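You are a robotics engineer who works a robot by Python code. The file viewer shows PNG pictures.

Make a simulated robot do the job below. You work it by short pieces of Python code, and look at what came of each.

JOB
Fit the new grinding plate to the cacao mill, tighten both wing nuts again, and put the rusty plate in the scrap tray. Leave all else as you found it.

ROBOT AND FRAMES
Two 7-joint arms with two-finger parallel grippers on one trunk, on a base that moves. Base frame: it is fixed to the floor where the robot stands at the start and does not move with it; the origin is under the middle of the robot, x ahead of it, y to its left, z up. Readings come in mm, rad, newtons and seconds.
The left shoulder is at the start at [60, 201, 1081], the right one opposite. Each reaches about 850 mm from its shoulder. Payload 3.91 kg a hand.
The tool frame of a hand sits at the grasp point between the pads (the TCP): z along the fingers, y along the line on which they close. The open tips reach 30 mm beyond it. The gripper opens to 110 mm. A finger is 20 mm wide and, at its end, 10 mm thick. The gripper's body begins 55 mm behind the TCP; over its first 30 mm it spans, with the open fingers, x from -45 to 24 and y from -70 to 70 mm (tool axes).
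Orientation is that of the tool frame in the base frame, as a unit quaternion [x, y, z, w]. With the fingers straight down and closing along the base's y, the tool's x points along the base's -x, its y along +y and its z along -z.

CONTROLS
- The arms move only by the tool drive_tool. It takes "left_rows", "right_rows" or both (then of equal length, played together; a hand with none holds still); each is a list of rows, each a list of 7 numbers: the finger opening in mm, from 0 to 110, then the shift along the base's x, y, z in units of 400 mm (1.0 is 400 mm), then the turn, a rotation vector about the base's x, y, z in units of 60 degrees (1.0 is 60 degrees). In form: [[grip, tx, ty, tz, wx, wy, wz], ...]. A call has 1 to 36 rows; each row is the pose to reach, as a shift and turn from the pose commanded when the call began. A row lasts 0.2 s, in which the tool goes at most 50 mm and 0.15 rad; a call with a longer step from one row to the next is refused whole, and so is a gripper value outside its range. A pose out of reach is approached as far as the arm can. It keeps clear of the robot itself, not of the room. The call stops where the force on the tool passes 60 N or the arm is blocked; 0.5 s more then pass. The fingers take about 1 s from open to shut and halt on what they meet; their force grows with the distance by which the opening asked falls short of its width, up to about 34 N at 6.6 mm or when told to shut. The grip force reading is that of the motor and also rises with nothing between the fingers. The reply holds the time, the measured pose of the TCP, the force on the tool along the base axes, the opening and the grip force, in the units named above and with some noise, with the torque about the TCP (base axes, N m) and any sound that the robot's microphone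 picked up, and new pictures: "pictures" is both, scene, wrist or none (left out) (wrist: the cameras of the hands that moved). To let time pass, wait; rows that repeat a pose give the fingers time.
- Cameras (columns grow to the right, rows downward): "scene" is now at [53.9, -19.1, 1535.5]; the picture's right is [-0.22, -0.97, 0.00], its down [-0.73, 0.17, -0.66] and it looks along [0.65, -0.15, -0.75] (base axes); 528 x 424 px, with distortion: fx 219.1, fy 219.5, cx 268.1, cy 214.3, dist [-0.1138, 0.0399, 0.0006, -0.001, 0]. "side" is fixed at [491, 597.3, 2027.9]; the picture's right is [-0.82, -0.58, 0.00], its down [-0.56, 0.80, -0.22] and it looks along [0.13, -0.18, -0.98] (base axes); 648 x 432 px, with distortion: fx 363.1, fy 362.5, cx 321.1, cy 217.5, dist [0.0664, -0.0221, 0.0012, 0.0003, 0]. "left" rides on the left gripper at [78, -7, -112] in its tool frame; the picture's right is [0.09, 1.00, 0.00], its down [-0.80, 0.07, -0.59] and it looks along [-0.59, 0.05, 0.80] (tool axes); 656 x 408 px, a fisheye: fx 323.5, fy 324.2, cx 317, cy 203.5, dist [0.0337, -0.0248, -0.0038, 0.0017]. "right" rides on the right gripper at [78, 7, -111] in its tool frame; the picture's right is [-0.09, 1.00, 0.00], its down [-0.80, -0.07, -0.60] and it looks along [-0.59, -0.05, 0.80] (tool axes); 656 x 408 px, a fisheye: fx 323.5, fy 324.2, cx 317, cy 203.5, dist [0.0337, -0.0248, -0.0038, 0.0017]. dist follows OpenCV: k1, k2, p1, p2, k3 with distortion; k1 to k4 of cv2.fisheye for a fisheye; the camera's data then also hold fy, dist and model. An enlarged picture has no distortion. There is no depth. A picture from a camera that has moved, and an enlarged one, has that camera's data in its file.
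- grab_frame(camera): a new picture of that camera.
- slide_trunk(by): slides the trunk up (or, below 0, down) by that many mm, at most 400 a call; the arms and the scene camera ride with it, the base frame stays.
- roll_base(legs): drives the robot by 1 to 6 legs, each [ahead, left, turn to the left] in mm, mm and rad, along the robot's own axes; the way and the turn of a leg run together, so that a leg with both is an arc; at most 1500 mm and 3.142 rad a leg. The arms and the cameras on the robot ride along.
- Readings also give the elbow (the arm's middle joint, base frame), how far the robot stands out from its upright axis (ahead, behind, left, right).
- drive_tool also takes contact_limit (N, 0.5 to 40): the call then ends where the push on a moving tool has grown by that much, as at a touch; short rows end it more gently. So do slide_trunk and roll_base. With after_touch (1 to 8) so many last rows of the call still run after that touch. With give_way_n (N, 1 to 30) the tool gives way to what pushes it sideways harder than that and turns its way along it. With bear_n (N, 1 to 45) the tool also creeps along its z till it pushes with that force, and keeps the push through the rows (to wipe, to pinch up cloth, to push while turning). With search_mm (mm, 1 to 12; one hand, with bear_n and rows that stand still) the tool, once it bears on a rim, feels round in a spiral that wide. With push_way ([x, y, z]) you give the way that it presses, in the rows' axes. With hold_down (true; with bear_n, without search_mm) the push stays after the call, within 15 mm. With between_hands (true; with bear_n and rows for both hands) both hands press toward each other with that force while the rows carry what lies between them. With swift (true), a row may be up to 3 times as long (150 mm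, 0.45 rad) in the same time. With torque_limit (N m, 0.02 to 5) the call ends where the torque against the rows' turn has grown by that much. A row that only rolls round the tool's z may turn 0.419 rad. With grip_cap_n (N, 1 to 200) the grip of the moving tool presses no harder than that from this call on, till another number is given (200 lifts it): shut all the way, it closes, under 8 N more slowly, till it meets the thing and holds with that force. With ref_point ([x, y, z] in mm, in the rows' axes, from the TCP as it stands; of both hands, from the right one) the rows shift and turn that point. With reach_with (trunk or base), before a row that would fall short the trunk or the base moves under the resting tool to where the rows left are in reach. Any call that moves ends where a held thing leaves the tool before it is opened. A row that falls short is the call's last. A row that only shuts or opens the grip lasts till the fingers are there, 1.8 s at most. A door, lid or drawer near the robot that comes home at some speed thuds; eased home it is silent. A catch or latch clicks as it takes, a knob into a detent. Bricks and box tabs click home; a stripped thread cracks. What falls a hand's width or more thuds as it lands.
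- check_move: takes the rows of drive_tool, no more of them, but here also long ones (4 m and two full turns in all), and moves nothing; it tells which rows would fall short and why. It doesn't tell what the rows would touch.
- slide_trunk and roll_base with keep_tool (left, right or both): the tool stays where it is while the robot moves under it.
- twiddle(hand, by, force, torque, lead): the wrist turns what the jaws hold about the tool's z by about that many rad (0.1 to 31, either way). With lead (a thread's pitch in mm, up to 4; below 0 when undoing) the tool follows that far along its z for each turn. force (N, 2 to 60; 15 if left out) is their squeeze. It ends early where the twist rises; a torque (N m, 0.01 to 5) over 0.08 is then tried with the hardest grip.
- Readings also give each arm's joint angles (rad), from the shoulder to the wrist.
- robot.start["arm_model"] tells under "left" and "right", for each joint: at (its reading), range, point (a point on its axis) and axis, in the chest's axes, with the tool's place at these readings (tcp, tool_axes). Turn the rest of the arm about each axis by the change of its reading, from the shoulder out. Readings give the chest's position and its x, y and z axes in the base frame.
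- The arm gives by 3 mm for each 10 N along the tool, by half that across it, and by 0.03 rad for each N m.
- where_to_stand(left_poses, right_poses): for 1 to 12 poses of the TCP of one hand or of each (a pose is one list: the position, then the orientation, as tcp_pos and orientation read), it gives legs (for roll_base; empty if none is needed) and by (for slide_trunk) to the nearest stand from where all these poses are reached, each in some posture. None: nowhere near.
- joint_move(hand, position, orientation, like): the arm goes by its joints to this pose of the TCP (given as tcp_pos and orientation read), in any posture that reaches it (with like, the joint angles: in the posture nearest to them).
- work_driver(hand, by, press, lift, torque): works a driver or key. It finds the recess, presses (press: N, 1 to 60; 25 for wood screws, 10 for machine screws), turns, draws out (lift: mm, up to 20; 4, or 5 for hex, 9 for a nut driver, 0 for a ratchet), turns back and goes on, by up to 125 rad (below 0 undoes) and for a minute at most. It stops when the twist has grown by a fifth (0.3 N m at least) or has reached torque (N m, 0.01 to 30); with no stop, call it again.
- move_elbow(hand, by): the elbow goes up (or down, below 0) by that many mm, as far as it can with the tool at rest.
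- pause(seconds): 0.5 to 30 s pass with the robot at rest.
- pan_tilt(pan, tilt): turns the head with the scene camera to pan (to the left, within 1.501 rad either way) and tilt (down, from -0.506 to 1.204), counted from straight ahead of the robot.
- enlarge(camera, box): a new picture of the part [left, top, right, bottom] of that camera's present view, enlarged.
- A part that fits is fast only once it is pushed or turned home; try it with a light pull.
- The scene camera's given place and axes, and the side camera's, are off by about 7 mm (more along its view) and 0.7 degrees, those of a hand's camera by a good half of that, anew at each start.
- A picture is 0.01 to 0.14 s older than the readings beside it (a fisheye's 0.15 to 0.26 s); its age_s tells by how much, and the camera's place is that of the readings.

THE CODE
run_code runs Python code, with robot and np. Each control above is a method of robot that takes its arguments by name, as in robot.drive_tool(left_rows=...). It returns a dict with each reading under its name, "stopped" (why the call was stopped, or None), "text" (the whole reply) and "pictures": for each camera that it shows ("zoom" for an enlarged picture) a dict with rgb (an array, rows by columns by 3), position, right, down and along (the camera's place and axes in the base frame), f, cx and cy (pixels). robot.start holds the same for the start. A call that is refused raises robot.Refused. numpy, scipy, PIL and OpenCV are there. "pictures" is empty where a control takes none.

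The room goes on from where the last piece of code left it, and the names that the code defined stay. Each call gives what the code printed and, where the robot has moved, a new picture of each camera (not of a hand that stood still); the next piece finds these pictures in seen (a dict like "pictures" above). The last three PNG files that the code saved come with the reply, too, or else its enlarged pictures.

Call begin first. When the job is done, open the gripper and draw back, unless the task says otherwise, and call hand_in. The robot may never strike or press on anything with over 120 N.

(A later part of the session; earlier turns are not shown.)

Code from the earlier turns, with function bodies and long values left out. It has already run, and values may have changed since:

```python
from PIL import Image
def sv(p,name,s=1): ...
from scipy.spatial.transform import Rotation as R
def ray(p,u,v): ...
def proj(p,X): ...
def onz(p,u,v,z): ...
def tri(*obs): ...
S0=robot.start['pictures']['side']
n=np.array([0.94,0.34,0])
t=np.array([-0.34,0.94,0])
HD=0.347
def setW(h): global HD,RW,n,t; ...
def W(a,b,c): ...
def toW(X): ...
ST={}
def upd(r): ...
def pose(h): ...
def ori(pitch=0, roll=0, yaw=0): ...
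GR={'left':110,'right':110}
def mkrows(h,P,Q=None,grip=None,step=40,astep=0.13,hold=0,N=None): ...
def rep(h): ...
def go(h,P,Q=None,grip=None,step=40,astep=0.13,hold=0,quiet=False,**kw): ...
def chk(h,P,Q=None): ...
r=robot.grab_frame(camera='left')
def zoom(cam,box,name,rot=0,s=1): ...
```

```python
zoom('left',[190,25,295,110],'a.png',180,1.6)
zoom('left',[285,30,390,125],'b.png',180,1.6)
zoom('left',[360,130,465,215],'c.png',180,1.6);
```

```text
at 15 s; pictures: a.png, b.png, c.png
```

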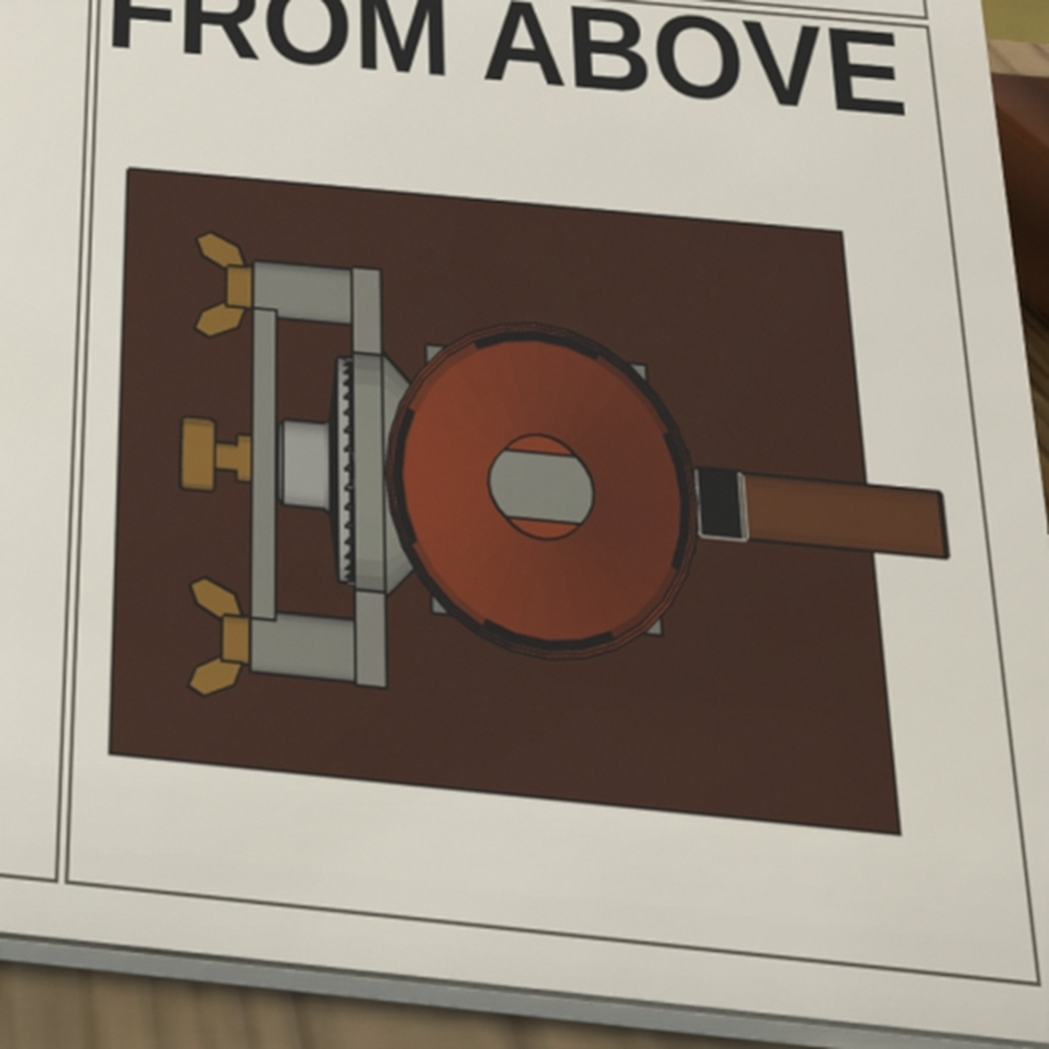

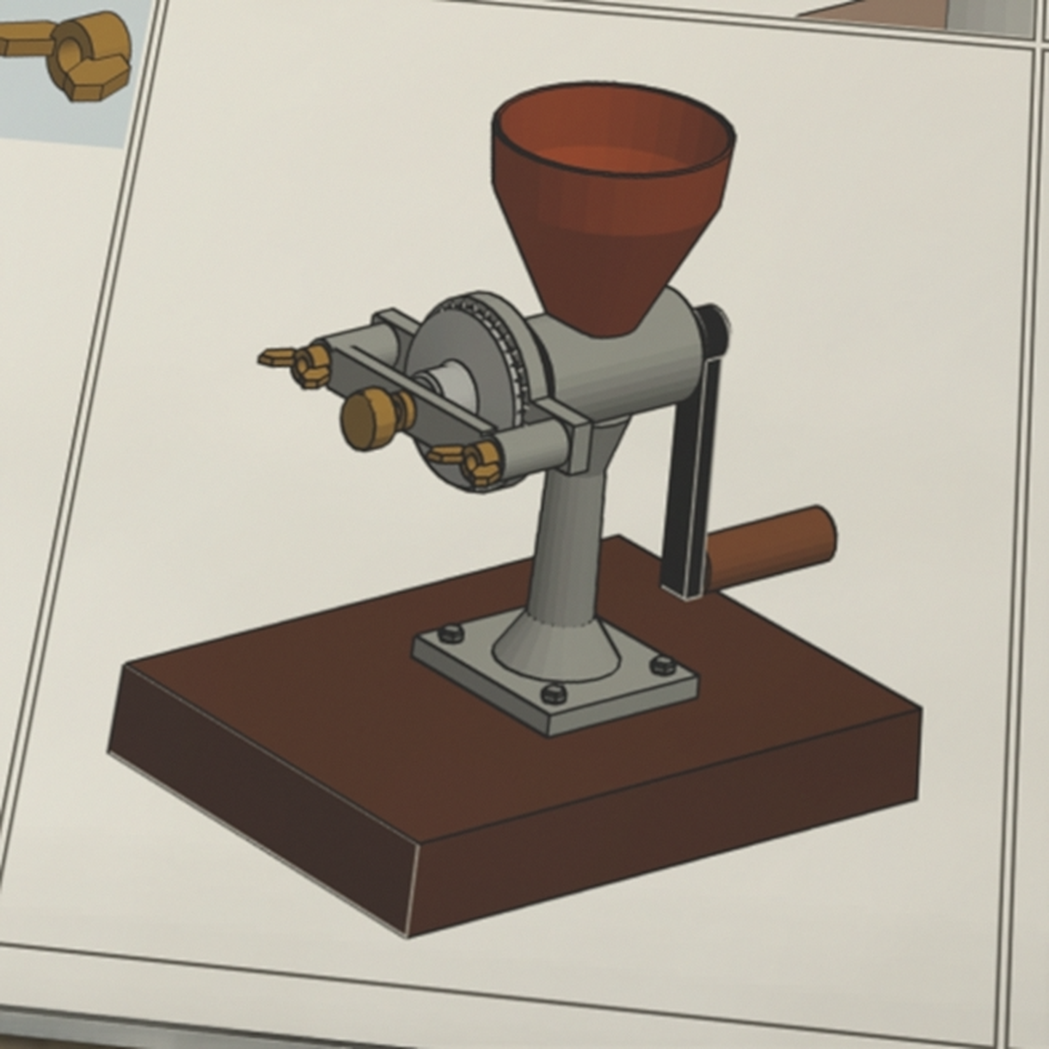

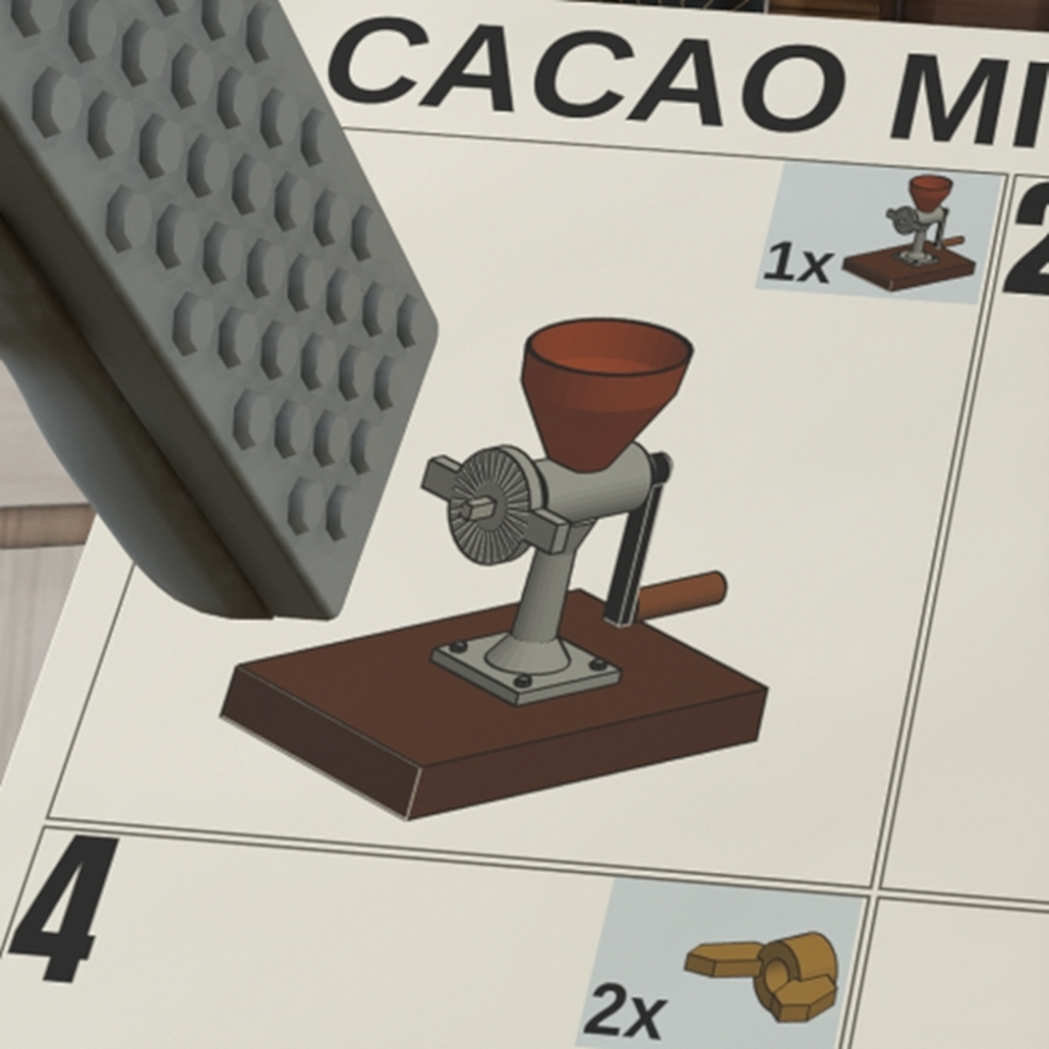

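```python
go('left',W(240,120,1130),ori(30,180))
r=upd(robot.roll_base(legs=[[80,0,0.011]])); print(toW([*ST['robot x, y, heading'][:2],0]),ST['robot x, y, heading'])
go('left',W(400,30,1080),ori(30,180))
r=robot.grab_frame(camera='left'); sv(r['pictures']['left'],'a.png',1.5)
```

```text
left W [ 240.45  112.96 1127.6 ] z [0.87, -0.002, -0.493] x [-0.493, -0.001, -0.87] F [0.48 0.15 0.2 ] T [0.05 0.02 0.02] gap 110.1 gf 0.1 j [-1.484, 0.702, -1.312, 2.053, 0.182, -0.054, 0.213] stop None
["left joints allow a turn about the tool's z of: [5.061, -4.189]"]
[-199.02   24.23    0.  ] [-195.4, -44.9, 0.347]
left W [ 398.28   32.17 1081.5 ] z [0.869, 0.002, -0.495] x [-0.495, -0.003, -0.869] F [-0.16 -0.15  0.9 ] T [-0.01 -0.03  0.  ] gap 110.1 gf 0.1 j [-1.255, 1.028, -1.091, 1.723, 0.305, -0.007, 0.333] stop None
["left joints allow a turn about the tool's z of: [5.236, -5.236]"]
at 21 s; pictures: scene, right, left, side, a.png
```

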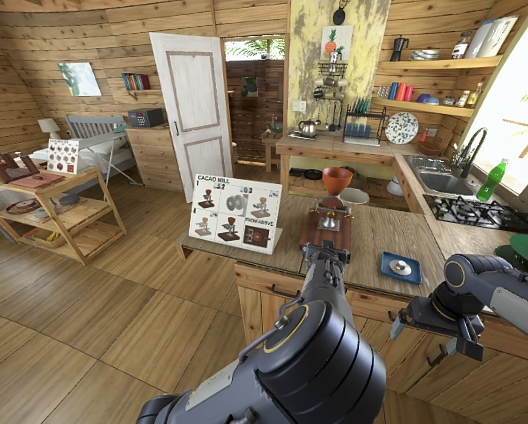

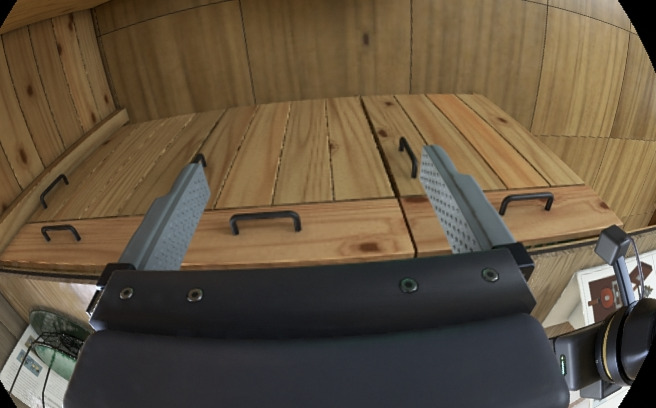

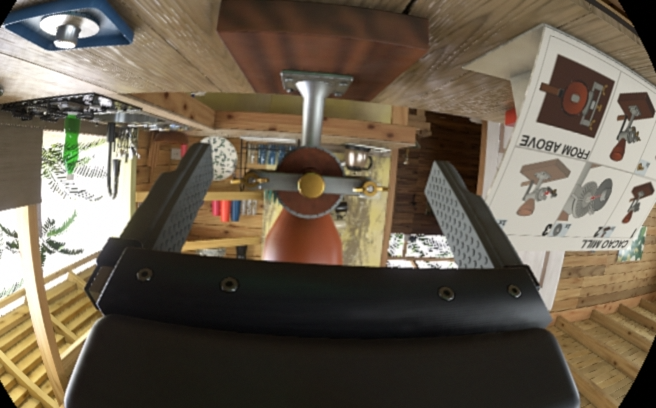

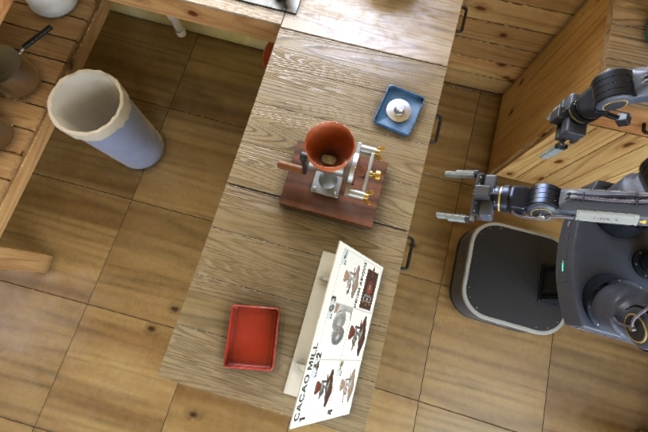

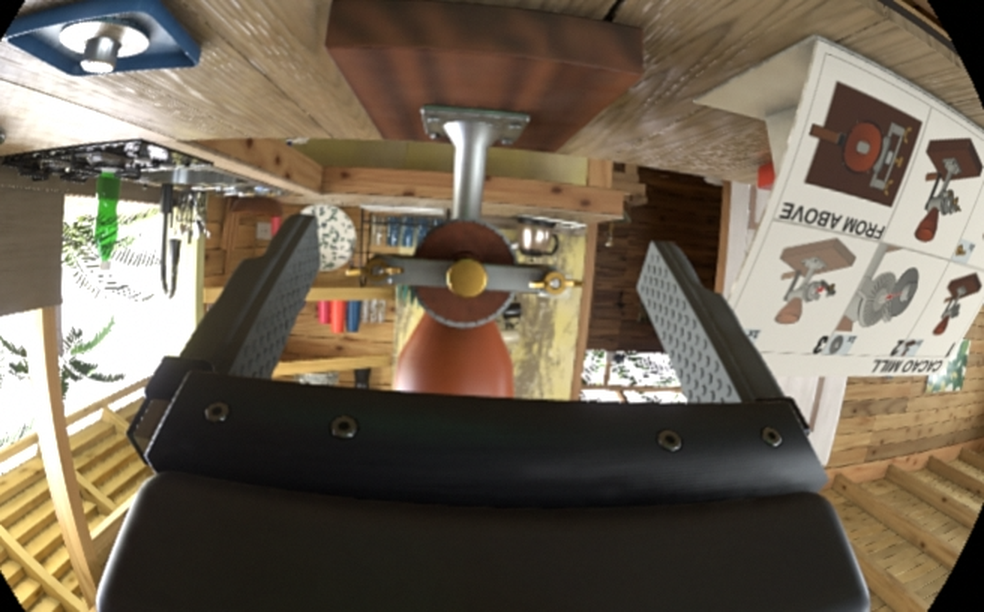

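```python
V={}
def snap(cam,X,half,name=None,key=None,rot=0,s=1):
    p=robot.grab_frame(camera=cam)['pictures'][cam]
    u,v=proj(p,X)[0]
    H,Wd=p['rgb'].shape[:2]
    box=[max(0,u-half),max(0,v-half),min(Wd,u+half),min(H,v+half)]
    z=robot.enlarge(camera=cam,box=[int(round(b)) for b in box])['pictures']['zoom']
    z['cam']=cam
    if cam in('left','right'): z['tcp']=pose(cam)
    if key: V[key]=z
    if name:
        im=Image.fromarray(z['rgb'])
        if s!=1: im=im.resize((int(im.width*s),int(im.height*s)),Image.BICUBIC)
        if rot: im=im.rotate(rot,expand=True)
        im.save(name)
    return z
p=r['pictures']['left']
K0,e=tri((p,311,185),(S0,379,174.5)); print(toW(K0),e)
print(toW(tri((p,370,189),(S0,367,196))[0]),toW(tri((p,250,181),(S0,377,150.5))[0]))
z=snap('left',K0,90,'a.png','L1',s=2)
print({k:v for k,v in z.items() if k!='rgb'},z['rgb'].shape)
```

```text
[ 601.12   34.09 1088.35] [0.1, 0.1]
[ 618.    101.21 1088.63] [ 622.66  -32.63 1089.58]
{'position': array([ 240.1,  111.3, 1068. ]), 'right': array([-0.38,  0.92, -0.08]), 'down': array([-0.14,  0.03,  0.99]), 'along': array([0.91, 0.39, 0.12]), 'f': 1109.8, 'cx': 350.9, 'cy': 398.0, 'age_s': 0.248, 'cam': 'left', 'tcp': (array([ 363.6,  165.7, 1081.5]), Rotation.from_matrix(array([[-0.46, -0.34,  0.82],
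                            [-0.17,  0.94,  0.3 ],
                            [-0.87, -0.  , -0.49]])))} (656, 656, 3)
at 21 s; pictures: a.png
```

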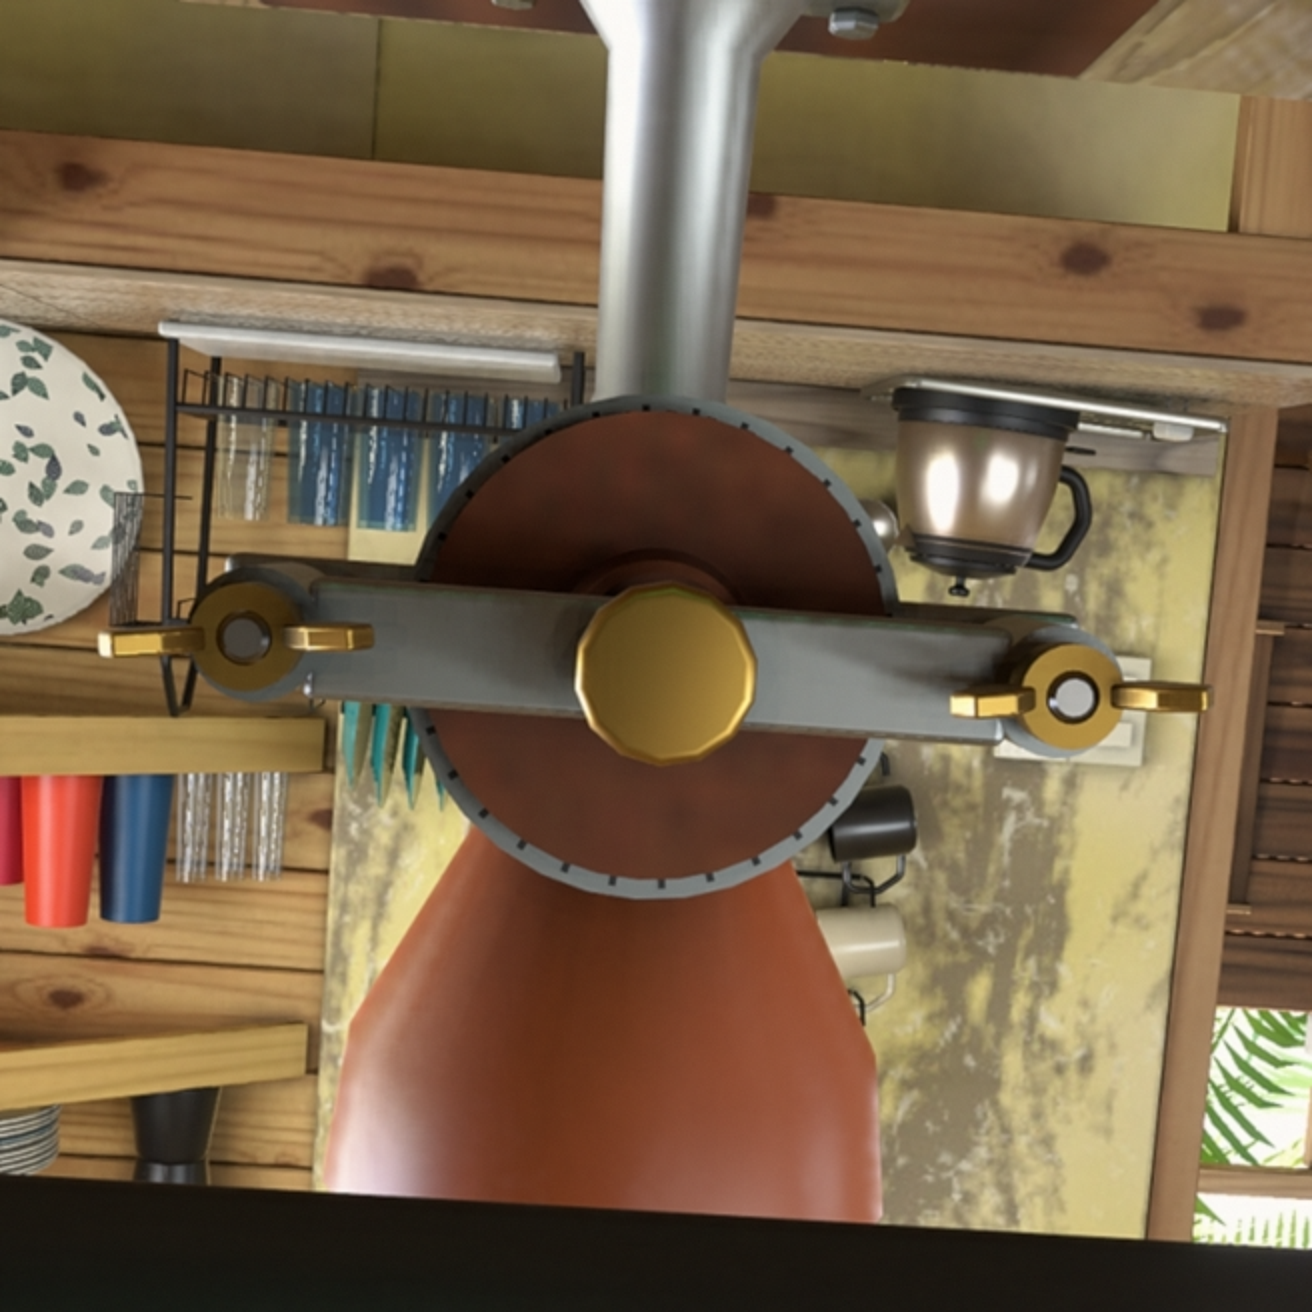

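```python
r=upd(robot.roll_base(legs=[[100,0,0.0]])); print(toW([*ST['robot x, y, heading'][:2],0]),ST['robot x, y, heading'])
M0=W(615,34,1088)
go('left',W(520,34,1088),ori(0,180))
snap('left',M0,115,'a.png','L2',s=2)
go('left',W(520,34,1088),ori(0,90))
snap('left',M0,115,'b.png','L3',s=2)
go('left',W(520,34,1088),ori(0,0))
snap('left',M0,115,'c.png','L4',s=2);
```

```text
[-101.92   23.99    0.  ] [-104.0, -12.1, 0.35]
left W [ 517.22   34.67 1088.1 ] z [1.0, -0.002, 0.003] x [0.003, -0.002, -1.0] F [0.14 0.38 0.1 ] T [ 0.01  0.02 -0.02] gap 110.1 gf 0.1 j [-1.258, 1.361, -1.176, 1.798, 0.55, -0.628, 0.438] stop None
["left joints allow a turn about the tool's z of: [0.873, -5.236]"]
left W [ 520.32   32.38 1087.5 ] z [1.0, 0.001, 0.0] x [0.001, -1.0, 0.0] F [ 0.15 -0.48  0.2 ] T [0.01 0.02 0.  ] gap 110.1 gf 0.1 j [-0.958, 1.005, -0.649, 1.787, 0.628, -0.906, 1.415] stop None
["left joints allow a turn about the tool's z of: [2.443, -3.665]"]
left W [ 521.58   34.69 1087.6 ] z [1.0, 0.004, -0.002] x [0.002, 0.001, 1.0] F [-0.19 -1.42  0.4 ] T [-0.02  0.01 -0.01] gap 110.1 gf 0.1 j [-0.604, 0.88, -0.168, 1.789, 0.559, -1.091, 2.658] stop None
["left joints allow a turn about the tool's z of: [4.014, -2.094]"]
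at 30 s; pictures: scene, right, left, side, a.png, b.png, c.png
```

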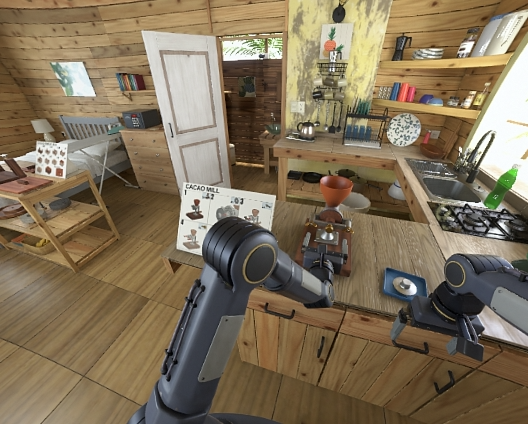

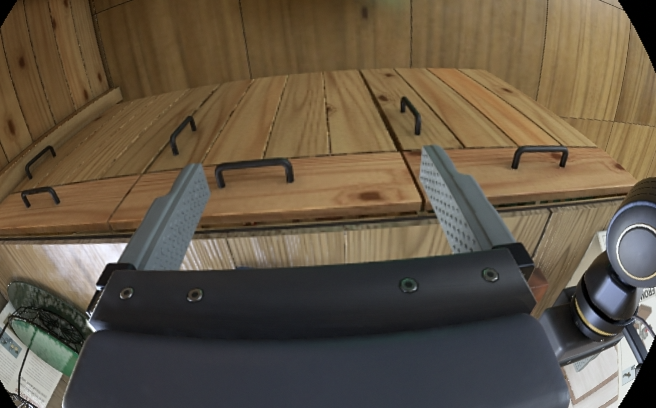

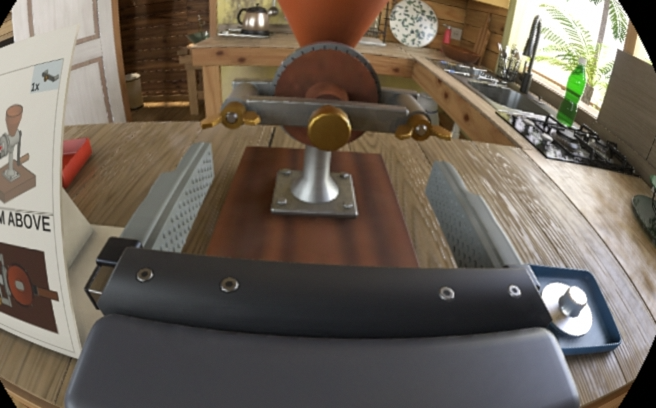

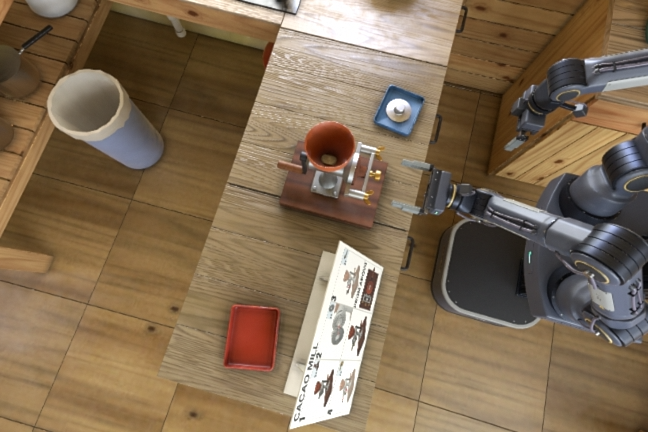

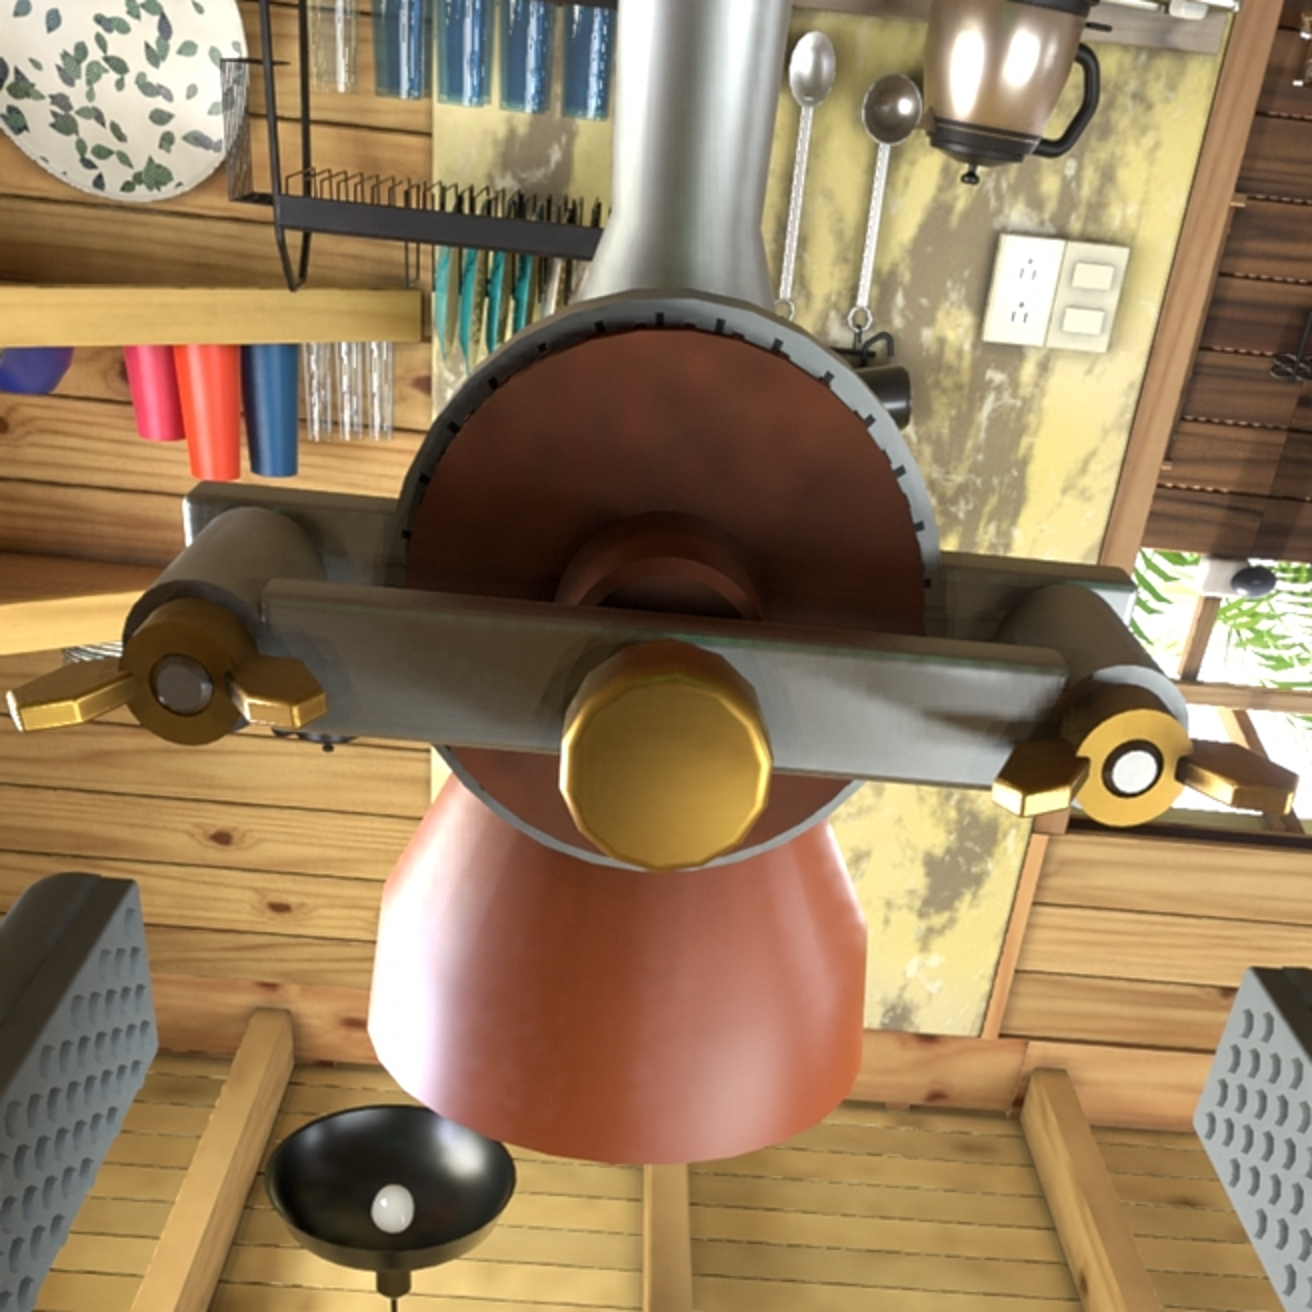

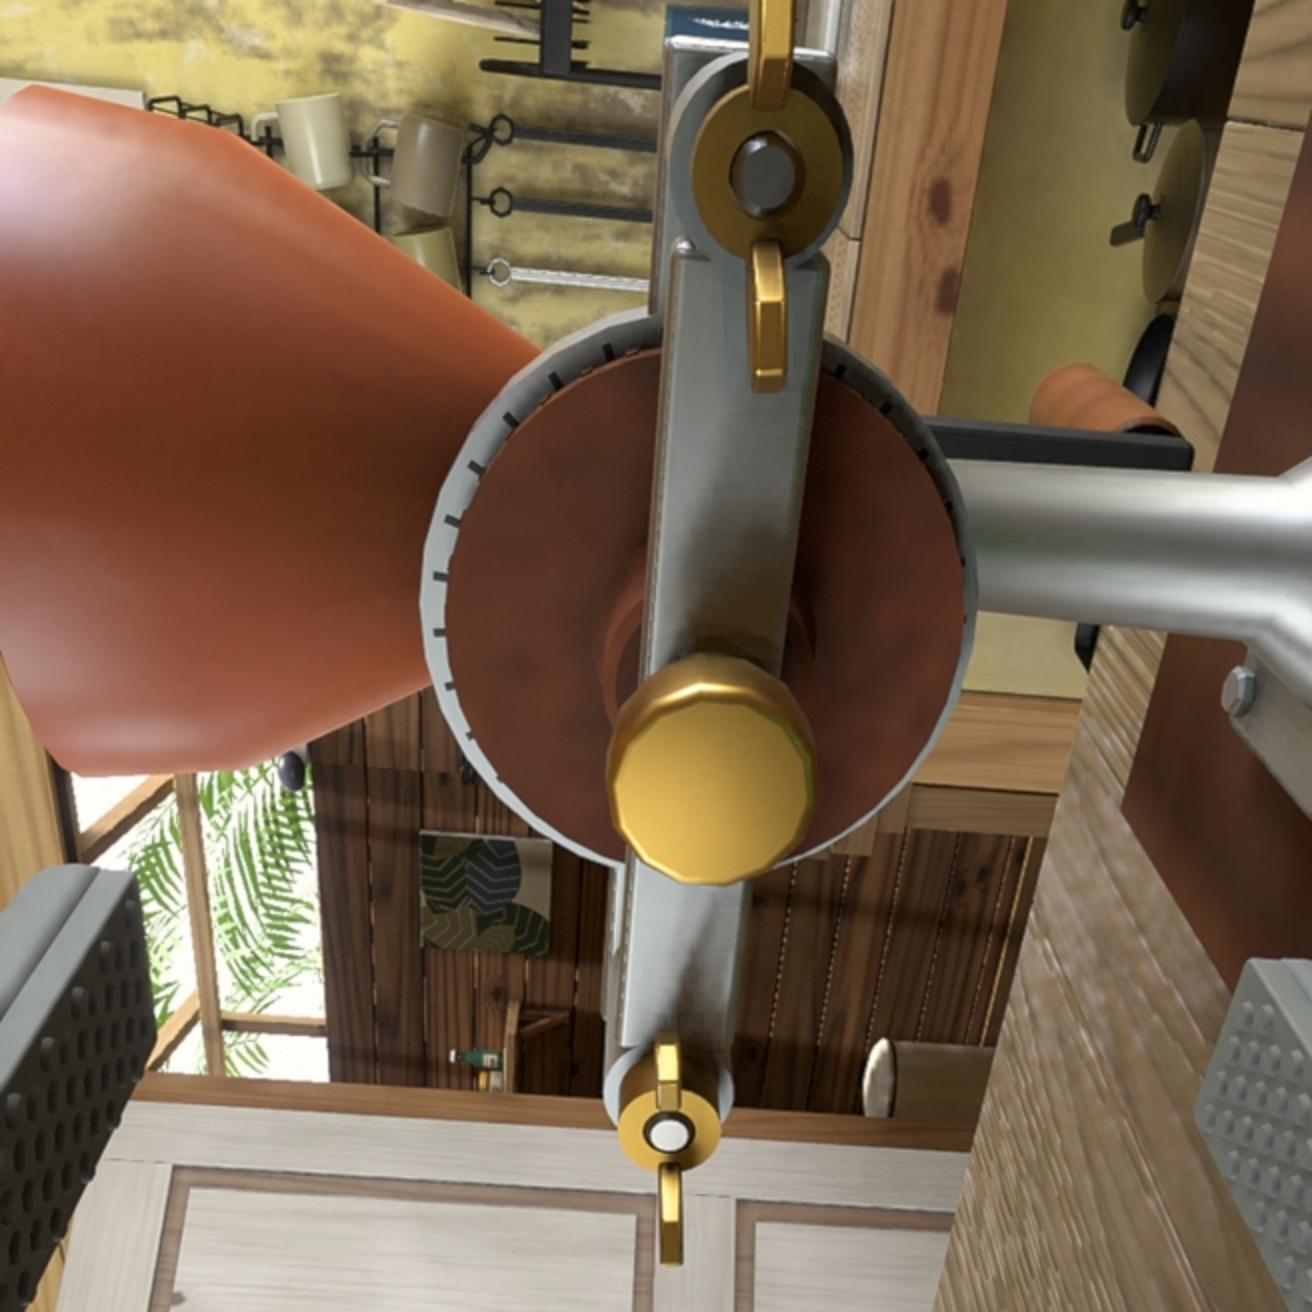

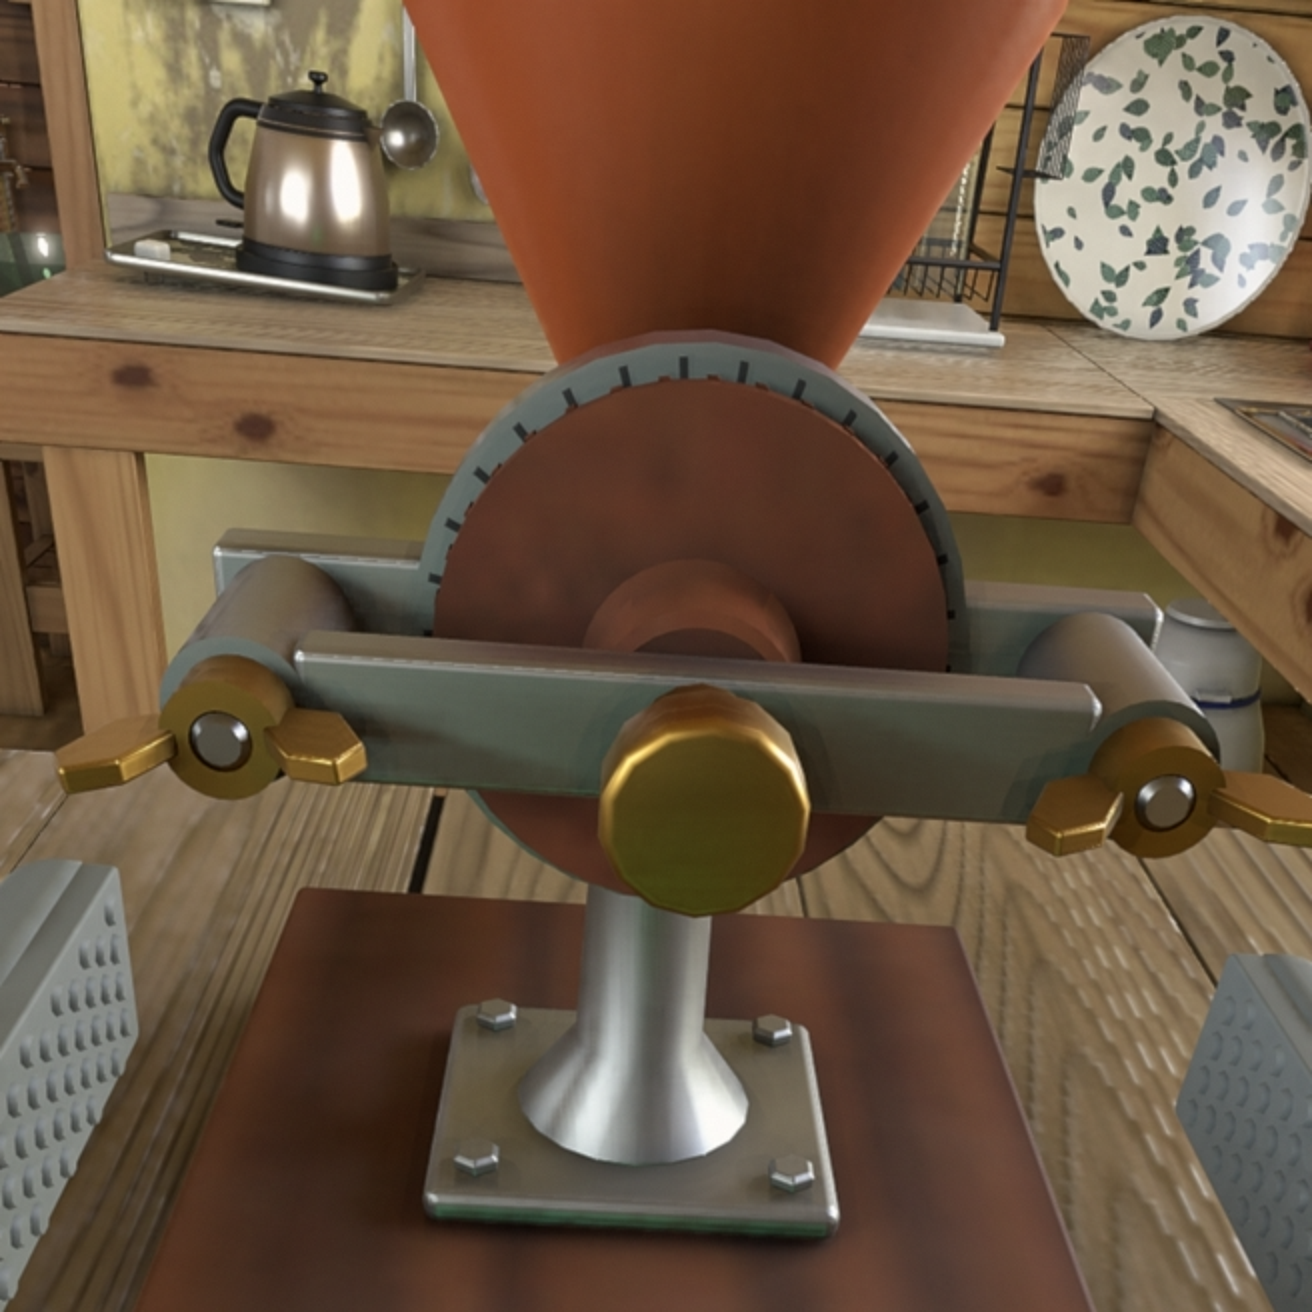

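```python
go('left',W(520,54,1088),ori(0,-80))
snap('left',M0,120,'a.png','L5',s=2)
go('left',W(540,34,1160),ori(30,0))
snap('left',M0,125,'b.png','L6',s=2);
```

```text
left W [ 518.74   54.75 1090.9 ] z [1.0, 0.005, 0.007] x [-0.007, 0.985, 0.173] F [0.76 0.04 0.7 ] T [ 0.02 -0.02 -0.01] gap 110.1 gf 0.1 j [0.36, 1.379, 1.215, 1.829, 0.037, -1.426, 3.012] stop None
["left joints allow a turn about the tool's z of: [6.283, -0.698]"]
left W [ 539.45   32.05 1159.1 ] z [0.864, 0.002, -0.504] x [0.504, -0.005, 0.864] F [ 0.01  0.32 -0.1 ] T [ 0.02  0.   -0.04] gap 110.1 gf 0.1 j [0.082, 0.963, 1.126, 1.461, 1.114, -1.222, 1.319] stop None
["left joints allow a turn about the tool's z of: [4.363, -2.618]"]
at 37 s; pictures: scene, left, side, a.png, b.png
```

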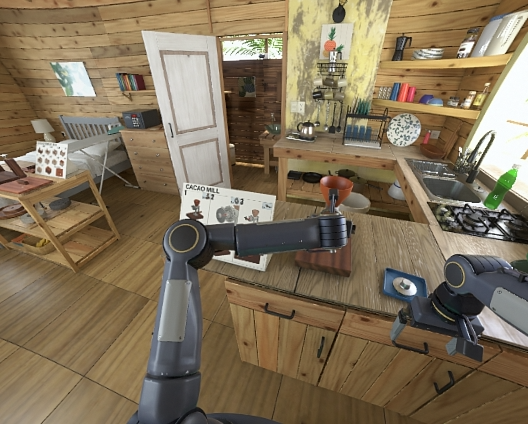

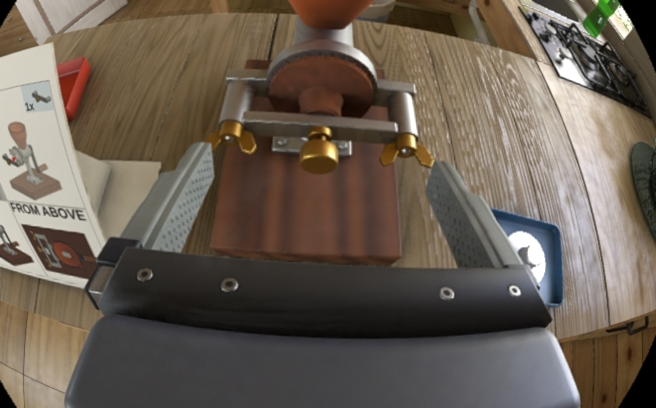

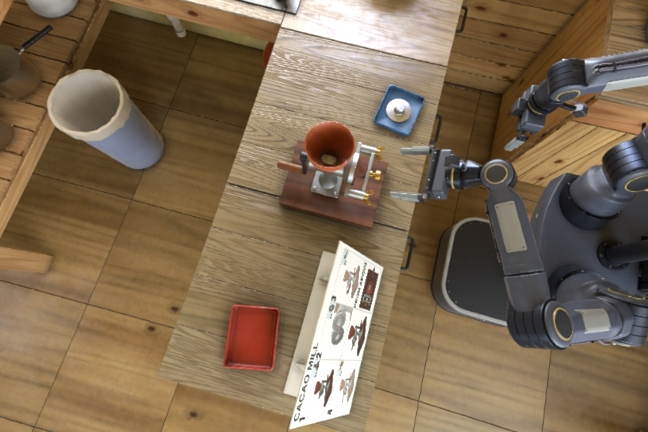

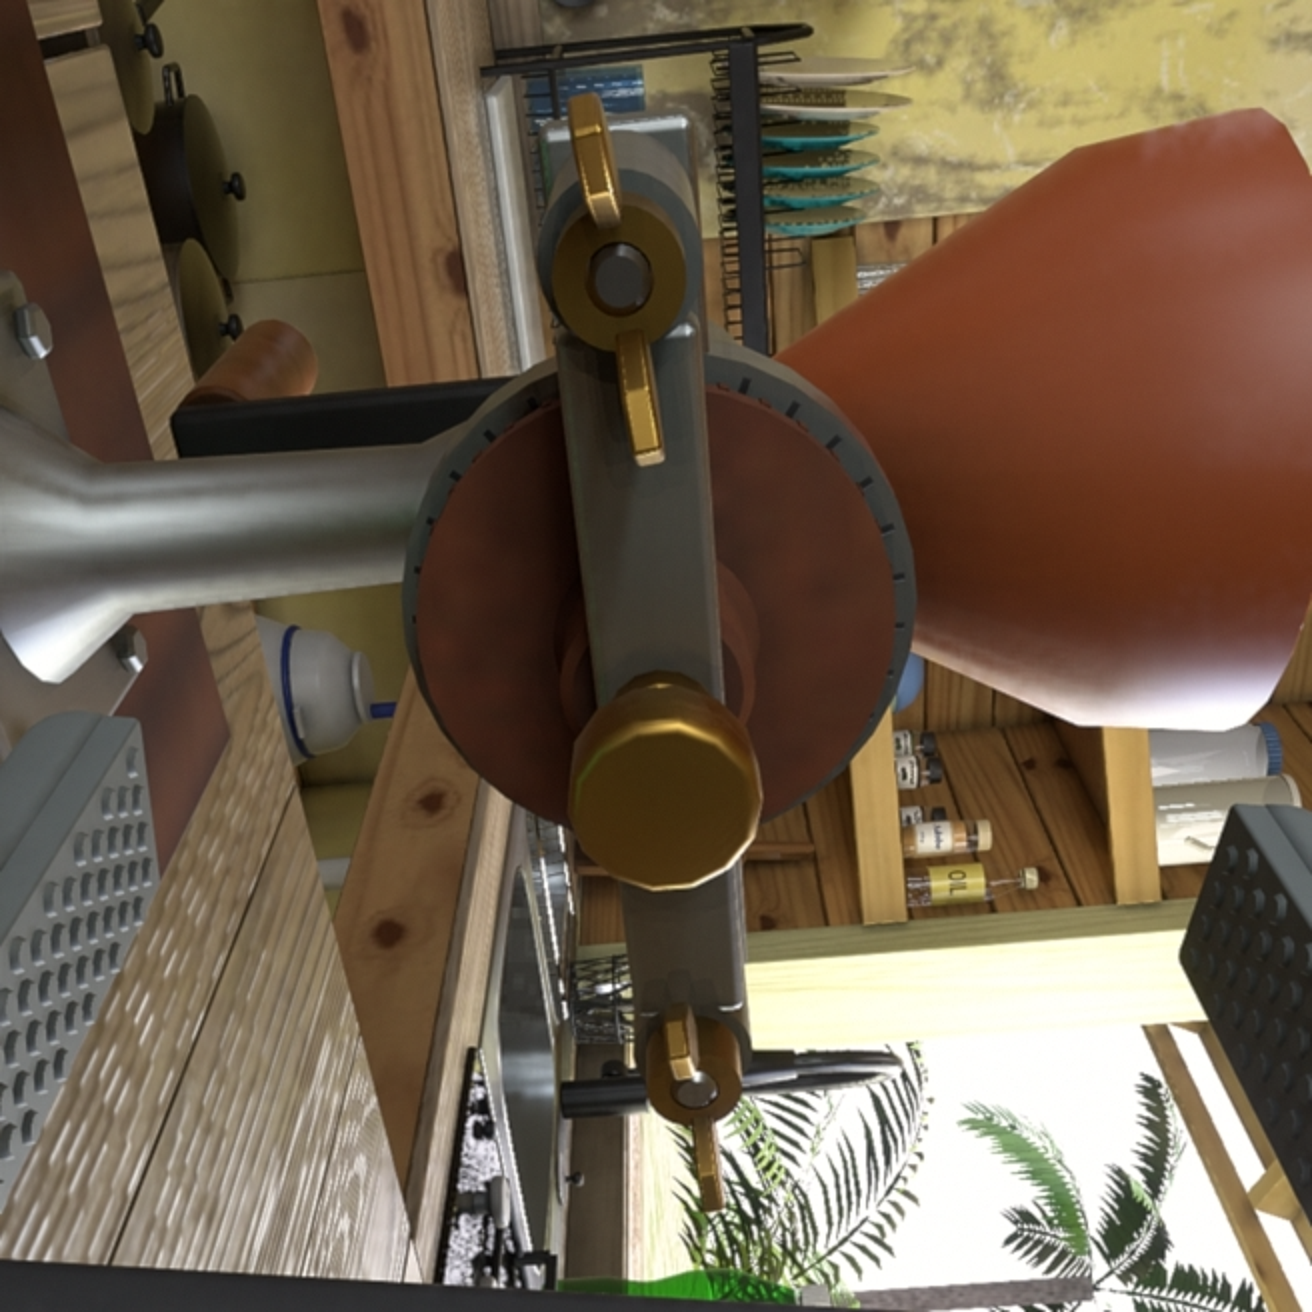

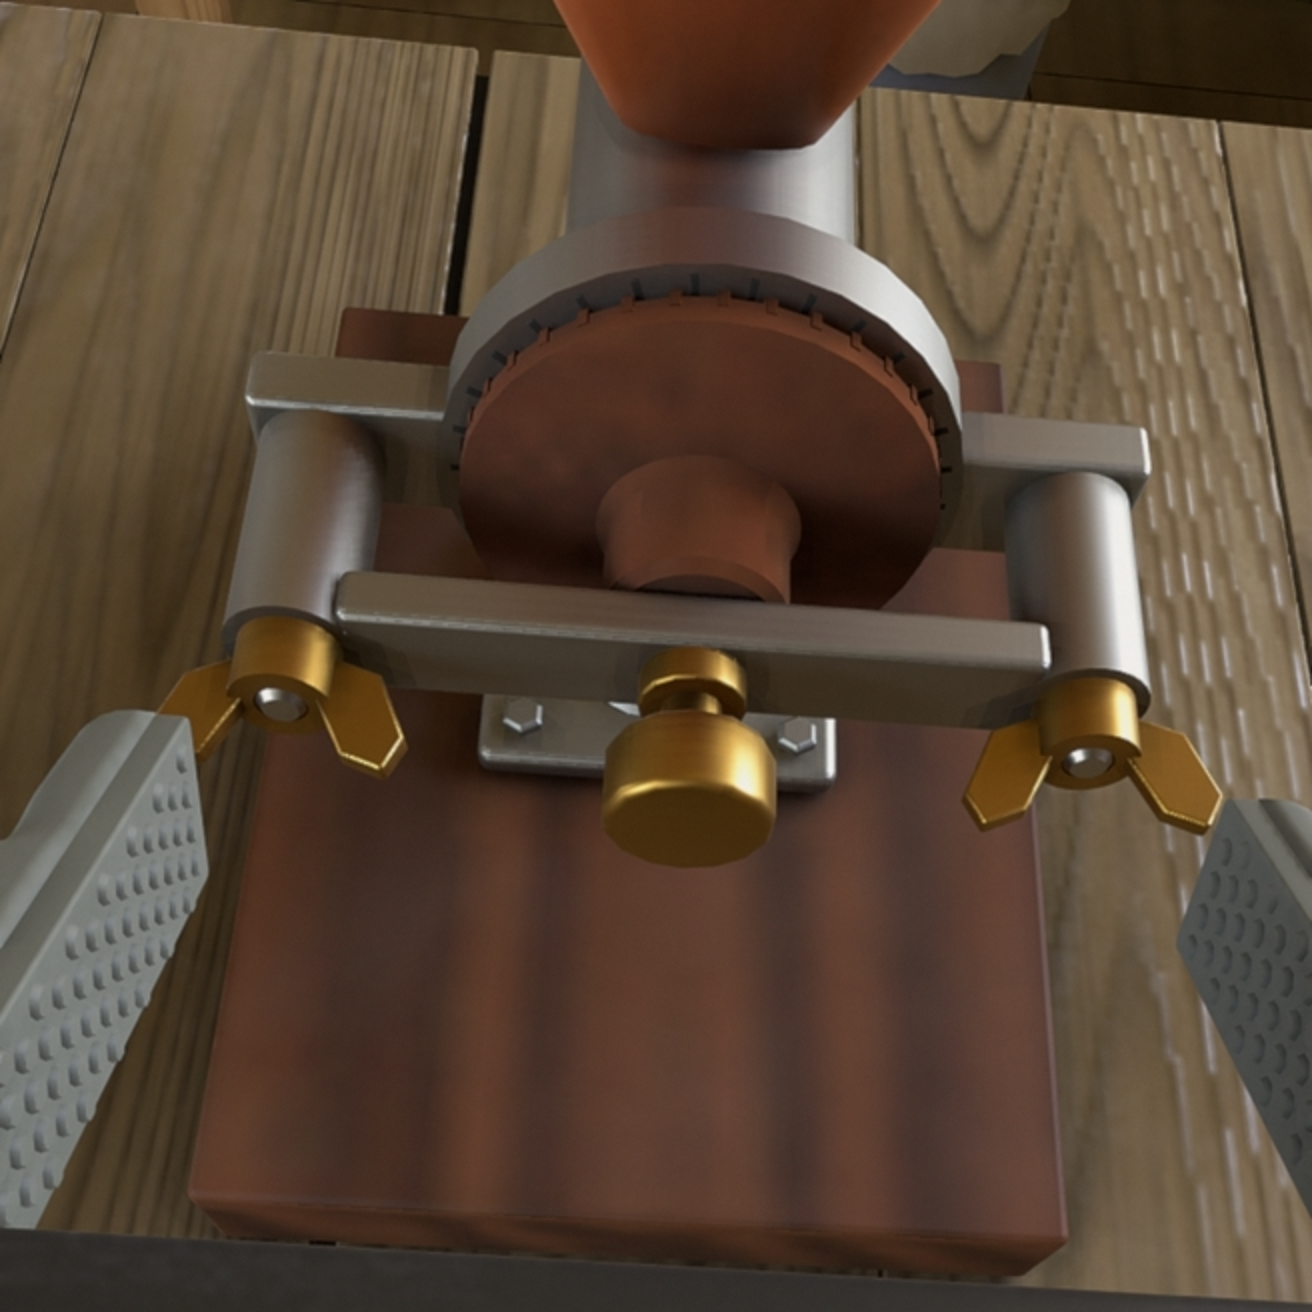

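```python
from scipy.optimize import least_squares
CAL={'left':np.zeros(6),'right':np.zeros(6)}
def cor(p,cal=None,dp=None):
    # corrected copy of a hand camera picture
    if p.get('cam') not in CAL: return p
    c=CAL[p['cam']] if cal is None else cal
    Q=p['tcp'][1]; w=Q.apply(c[3:6]); pos=np.array(p['position'])+Q.apply(c[:3])
    Rr=R.from_rotvec(w)
    q=dict(p)
    if dp is not None:
        R2=R.from_rotvec(dp[3:6]); pos=p['tcp'][0]+R2.apply(pos-p['tcp'][0])+dp[:3]; Rr=R2*Rr
    q['position']=pos
    for k in('right','down','along'): q[k]=Rr.apply(np.array(p[k]))
    return q
def h2(u,s=2): return (np.array(u,float)+0.5)/s-0.5
OBS={'L1':dict(SL=(1074,696),SR=(243,638),K=(665,675)),
'L2':dict(SL=(1133,772),SR=(182,685),K=(665,771)),
'L3':dict(SR=(766,172),SL=(669,1135),K=(711,789),BL=(1235,690)),
'L4':dict(SL=(220,742),SR=(1165,803),K=(703,826),BL=(496,1010),BR=(772,1027),FL=(476,1155),FR=(791,1170)),
'L5':dict(SL=(620,277),SR=(695,1090),K=(665,806),BL=(38,330),BR=(133,648)),
'L6':dict(SL=(280,706),SR=(1088,764),K=(688,826),FL=(522,713),FR=(796,733))}
def BA(OBS,loose=(),sp=0.4,sr=0.001,verbose=True):
    names=sorted({k for o in OBS.values() for k in o}); views=list(OBS)
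    X0=[tri(*[(cor(V[v]),*h2(OBS[v][k])) for v in views if k in OBS[v]])[0] for k in names]
    def un(x): return {'left':x[:6],'right':x[6:12]},x[12:12+6*len(views)].reshape(-1,6),x[12+6*len(views):].reshape(-1,3)
    def res(x):
        c,dp,X=un(x); out=[]
        for i,v in enumerate(views):
            q=cor(V[v],c[V[v]['cam']],dp[i])
            for k,uv in OBS[v].items(): out+=list((proj(q,X[names.index(k)])[0]-h2(uv))/0.8)
        for i,v in enumerate(views):
            m=5 if v in loose else 1
            out+=list(dp[i,:3]/(sp*m))+list(dp[i,3:]/(sr*m))
        for h in c: out+=list(c[h][:3]/3)+list(c[h][3:]/0.006)
        return np.array(out)
    x0=np.concatenate([CAL['left'],CAL['right'],np.zeros(6*len(views)),np.ravel(X0)])
    s=least_squares(res,x0,x_scale='jac'); c,dp,X=un(s.x)
    cov=np.linalg.inv(s.jac.T@s.jac); sd=np.sqrt(np.diag(cov))
    if verbose:
        for h in c: print(h,c[h][:3],np.degrees(c[h][3:]))
        print('sd',sd[:3],np.degrees(sd[3:6]),sd[6:9],np.degrees(sd[9:12]))
        for i,v in enumerate(views): print(v,toW(dp[i,:3]),np.degrees(toW(dp[i,3:])))
        for i,k in enumerate(names): print(k,toW(X[i]),un(sd)[2][i])
        print('cost',s.cost,len(s.fun)-len(x0))
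    return c,dict(zip(names,X))
c,PT=BA(OBS,loose=('L1',))
d=toW(PT['SL']-PT['SR']); print(d,np.degrees(np.arctan2(-d[0],d[1])))
print(toW((PT['BL']+PT['BR']+PT['FL']+PT['FR'])/4),toW((PT['SL']+PT['SR'])/2))
```

```text
left [ 0.28 -3.85  3.31] [-0.22  0.2   0.35]
right [-0. -0.  0.] [ 0.  0. -0.]
sd [1.05 0.5  2.16] [0.07 0.19 0.23] [3. 3. 3.] [0.34 0.34 0.34]
L1 [ 0.24  0.74 -0.81] [ 0.01 -0.04  0.02]
L2 [ 0.28  0.03 -0.19] [-0.04  0.01 -0.02]
L3 [ 0.14 -0.09  0.56] [ 0.02 -0.01 -0.01]
L4 [-0.1   0.64 -0.53] [0.17 0.01 0.07]
L5 [0.26 0.45 0.1 ] [-0.04 -0.01  0.01]
L6 [-0.59 -1.06  0.09] [-0.14  0.02 -0.03]
BL [779.16  69.48 948.52] [3.17 1.59 1.73]
BR [783.97  -8.13 945.8 ] [4.11 1.03 2.  ]
FL [712.15  69.38 947.66] [1.9  1.14 1.94]
FR [709.68  -6.04 950.78] [2.08 0.75 1.91]
K [ 599.8    31.52 1085.01] [1.   0.42 0.24]
SL [ 615.77   97.1  1085.35] [1.01 0.68 0.33]
SR [ 617.03  -34.18 1085.04] [1.05 0.73 0.39]
cost 48.38833042203169 33
[ -1.26 131.28   0.32] 0.5487182829268646
[746.24  31.17 948.19] [ 616.4    31.46 1085.19]
at 37 s; pictures: none, as the robot has not moved
```

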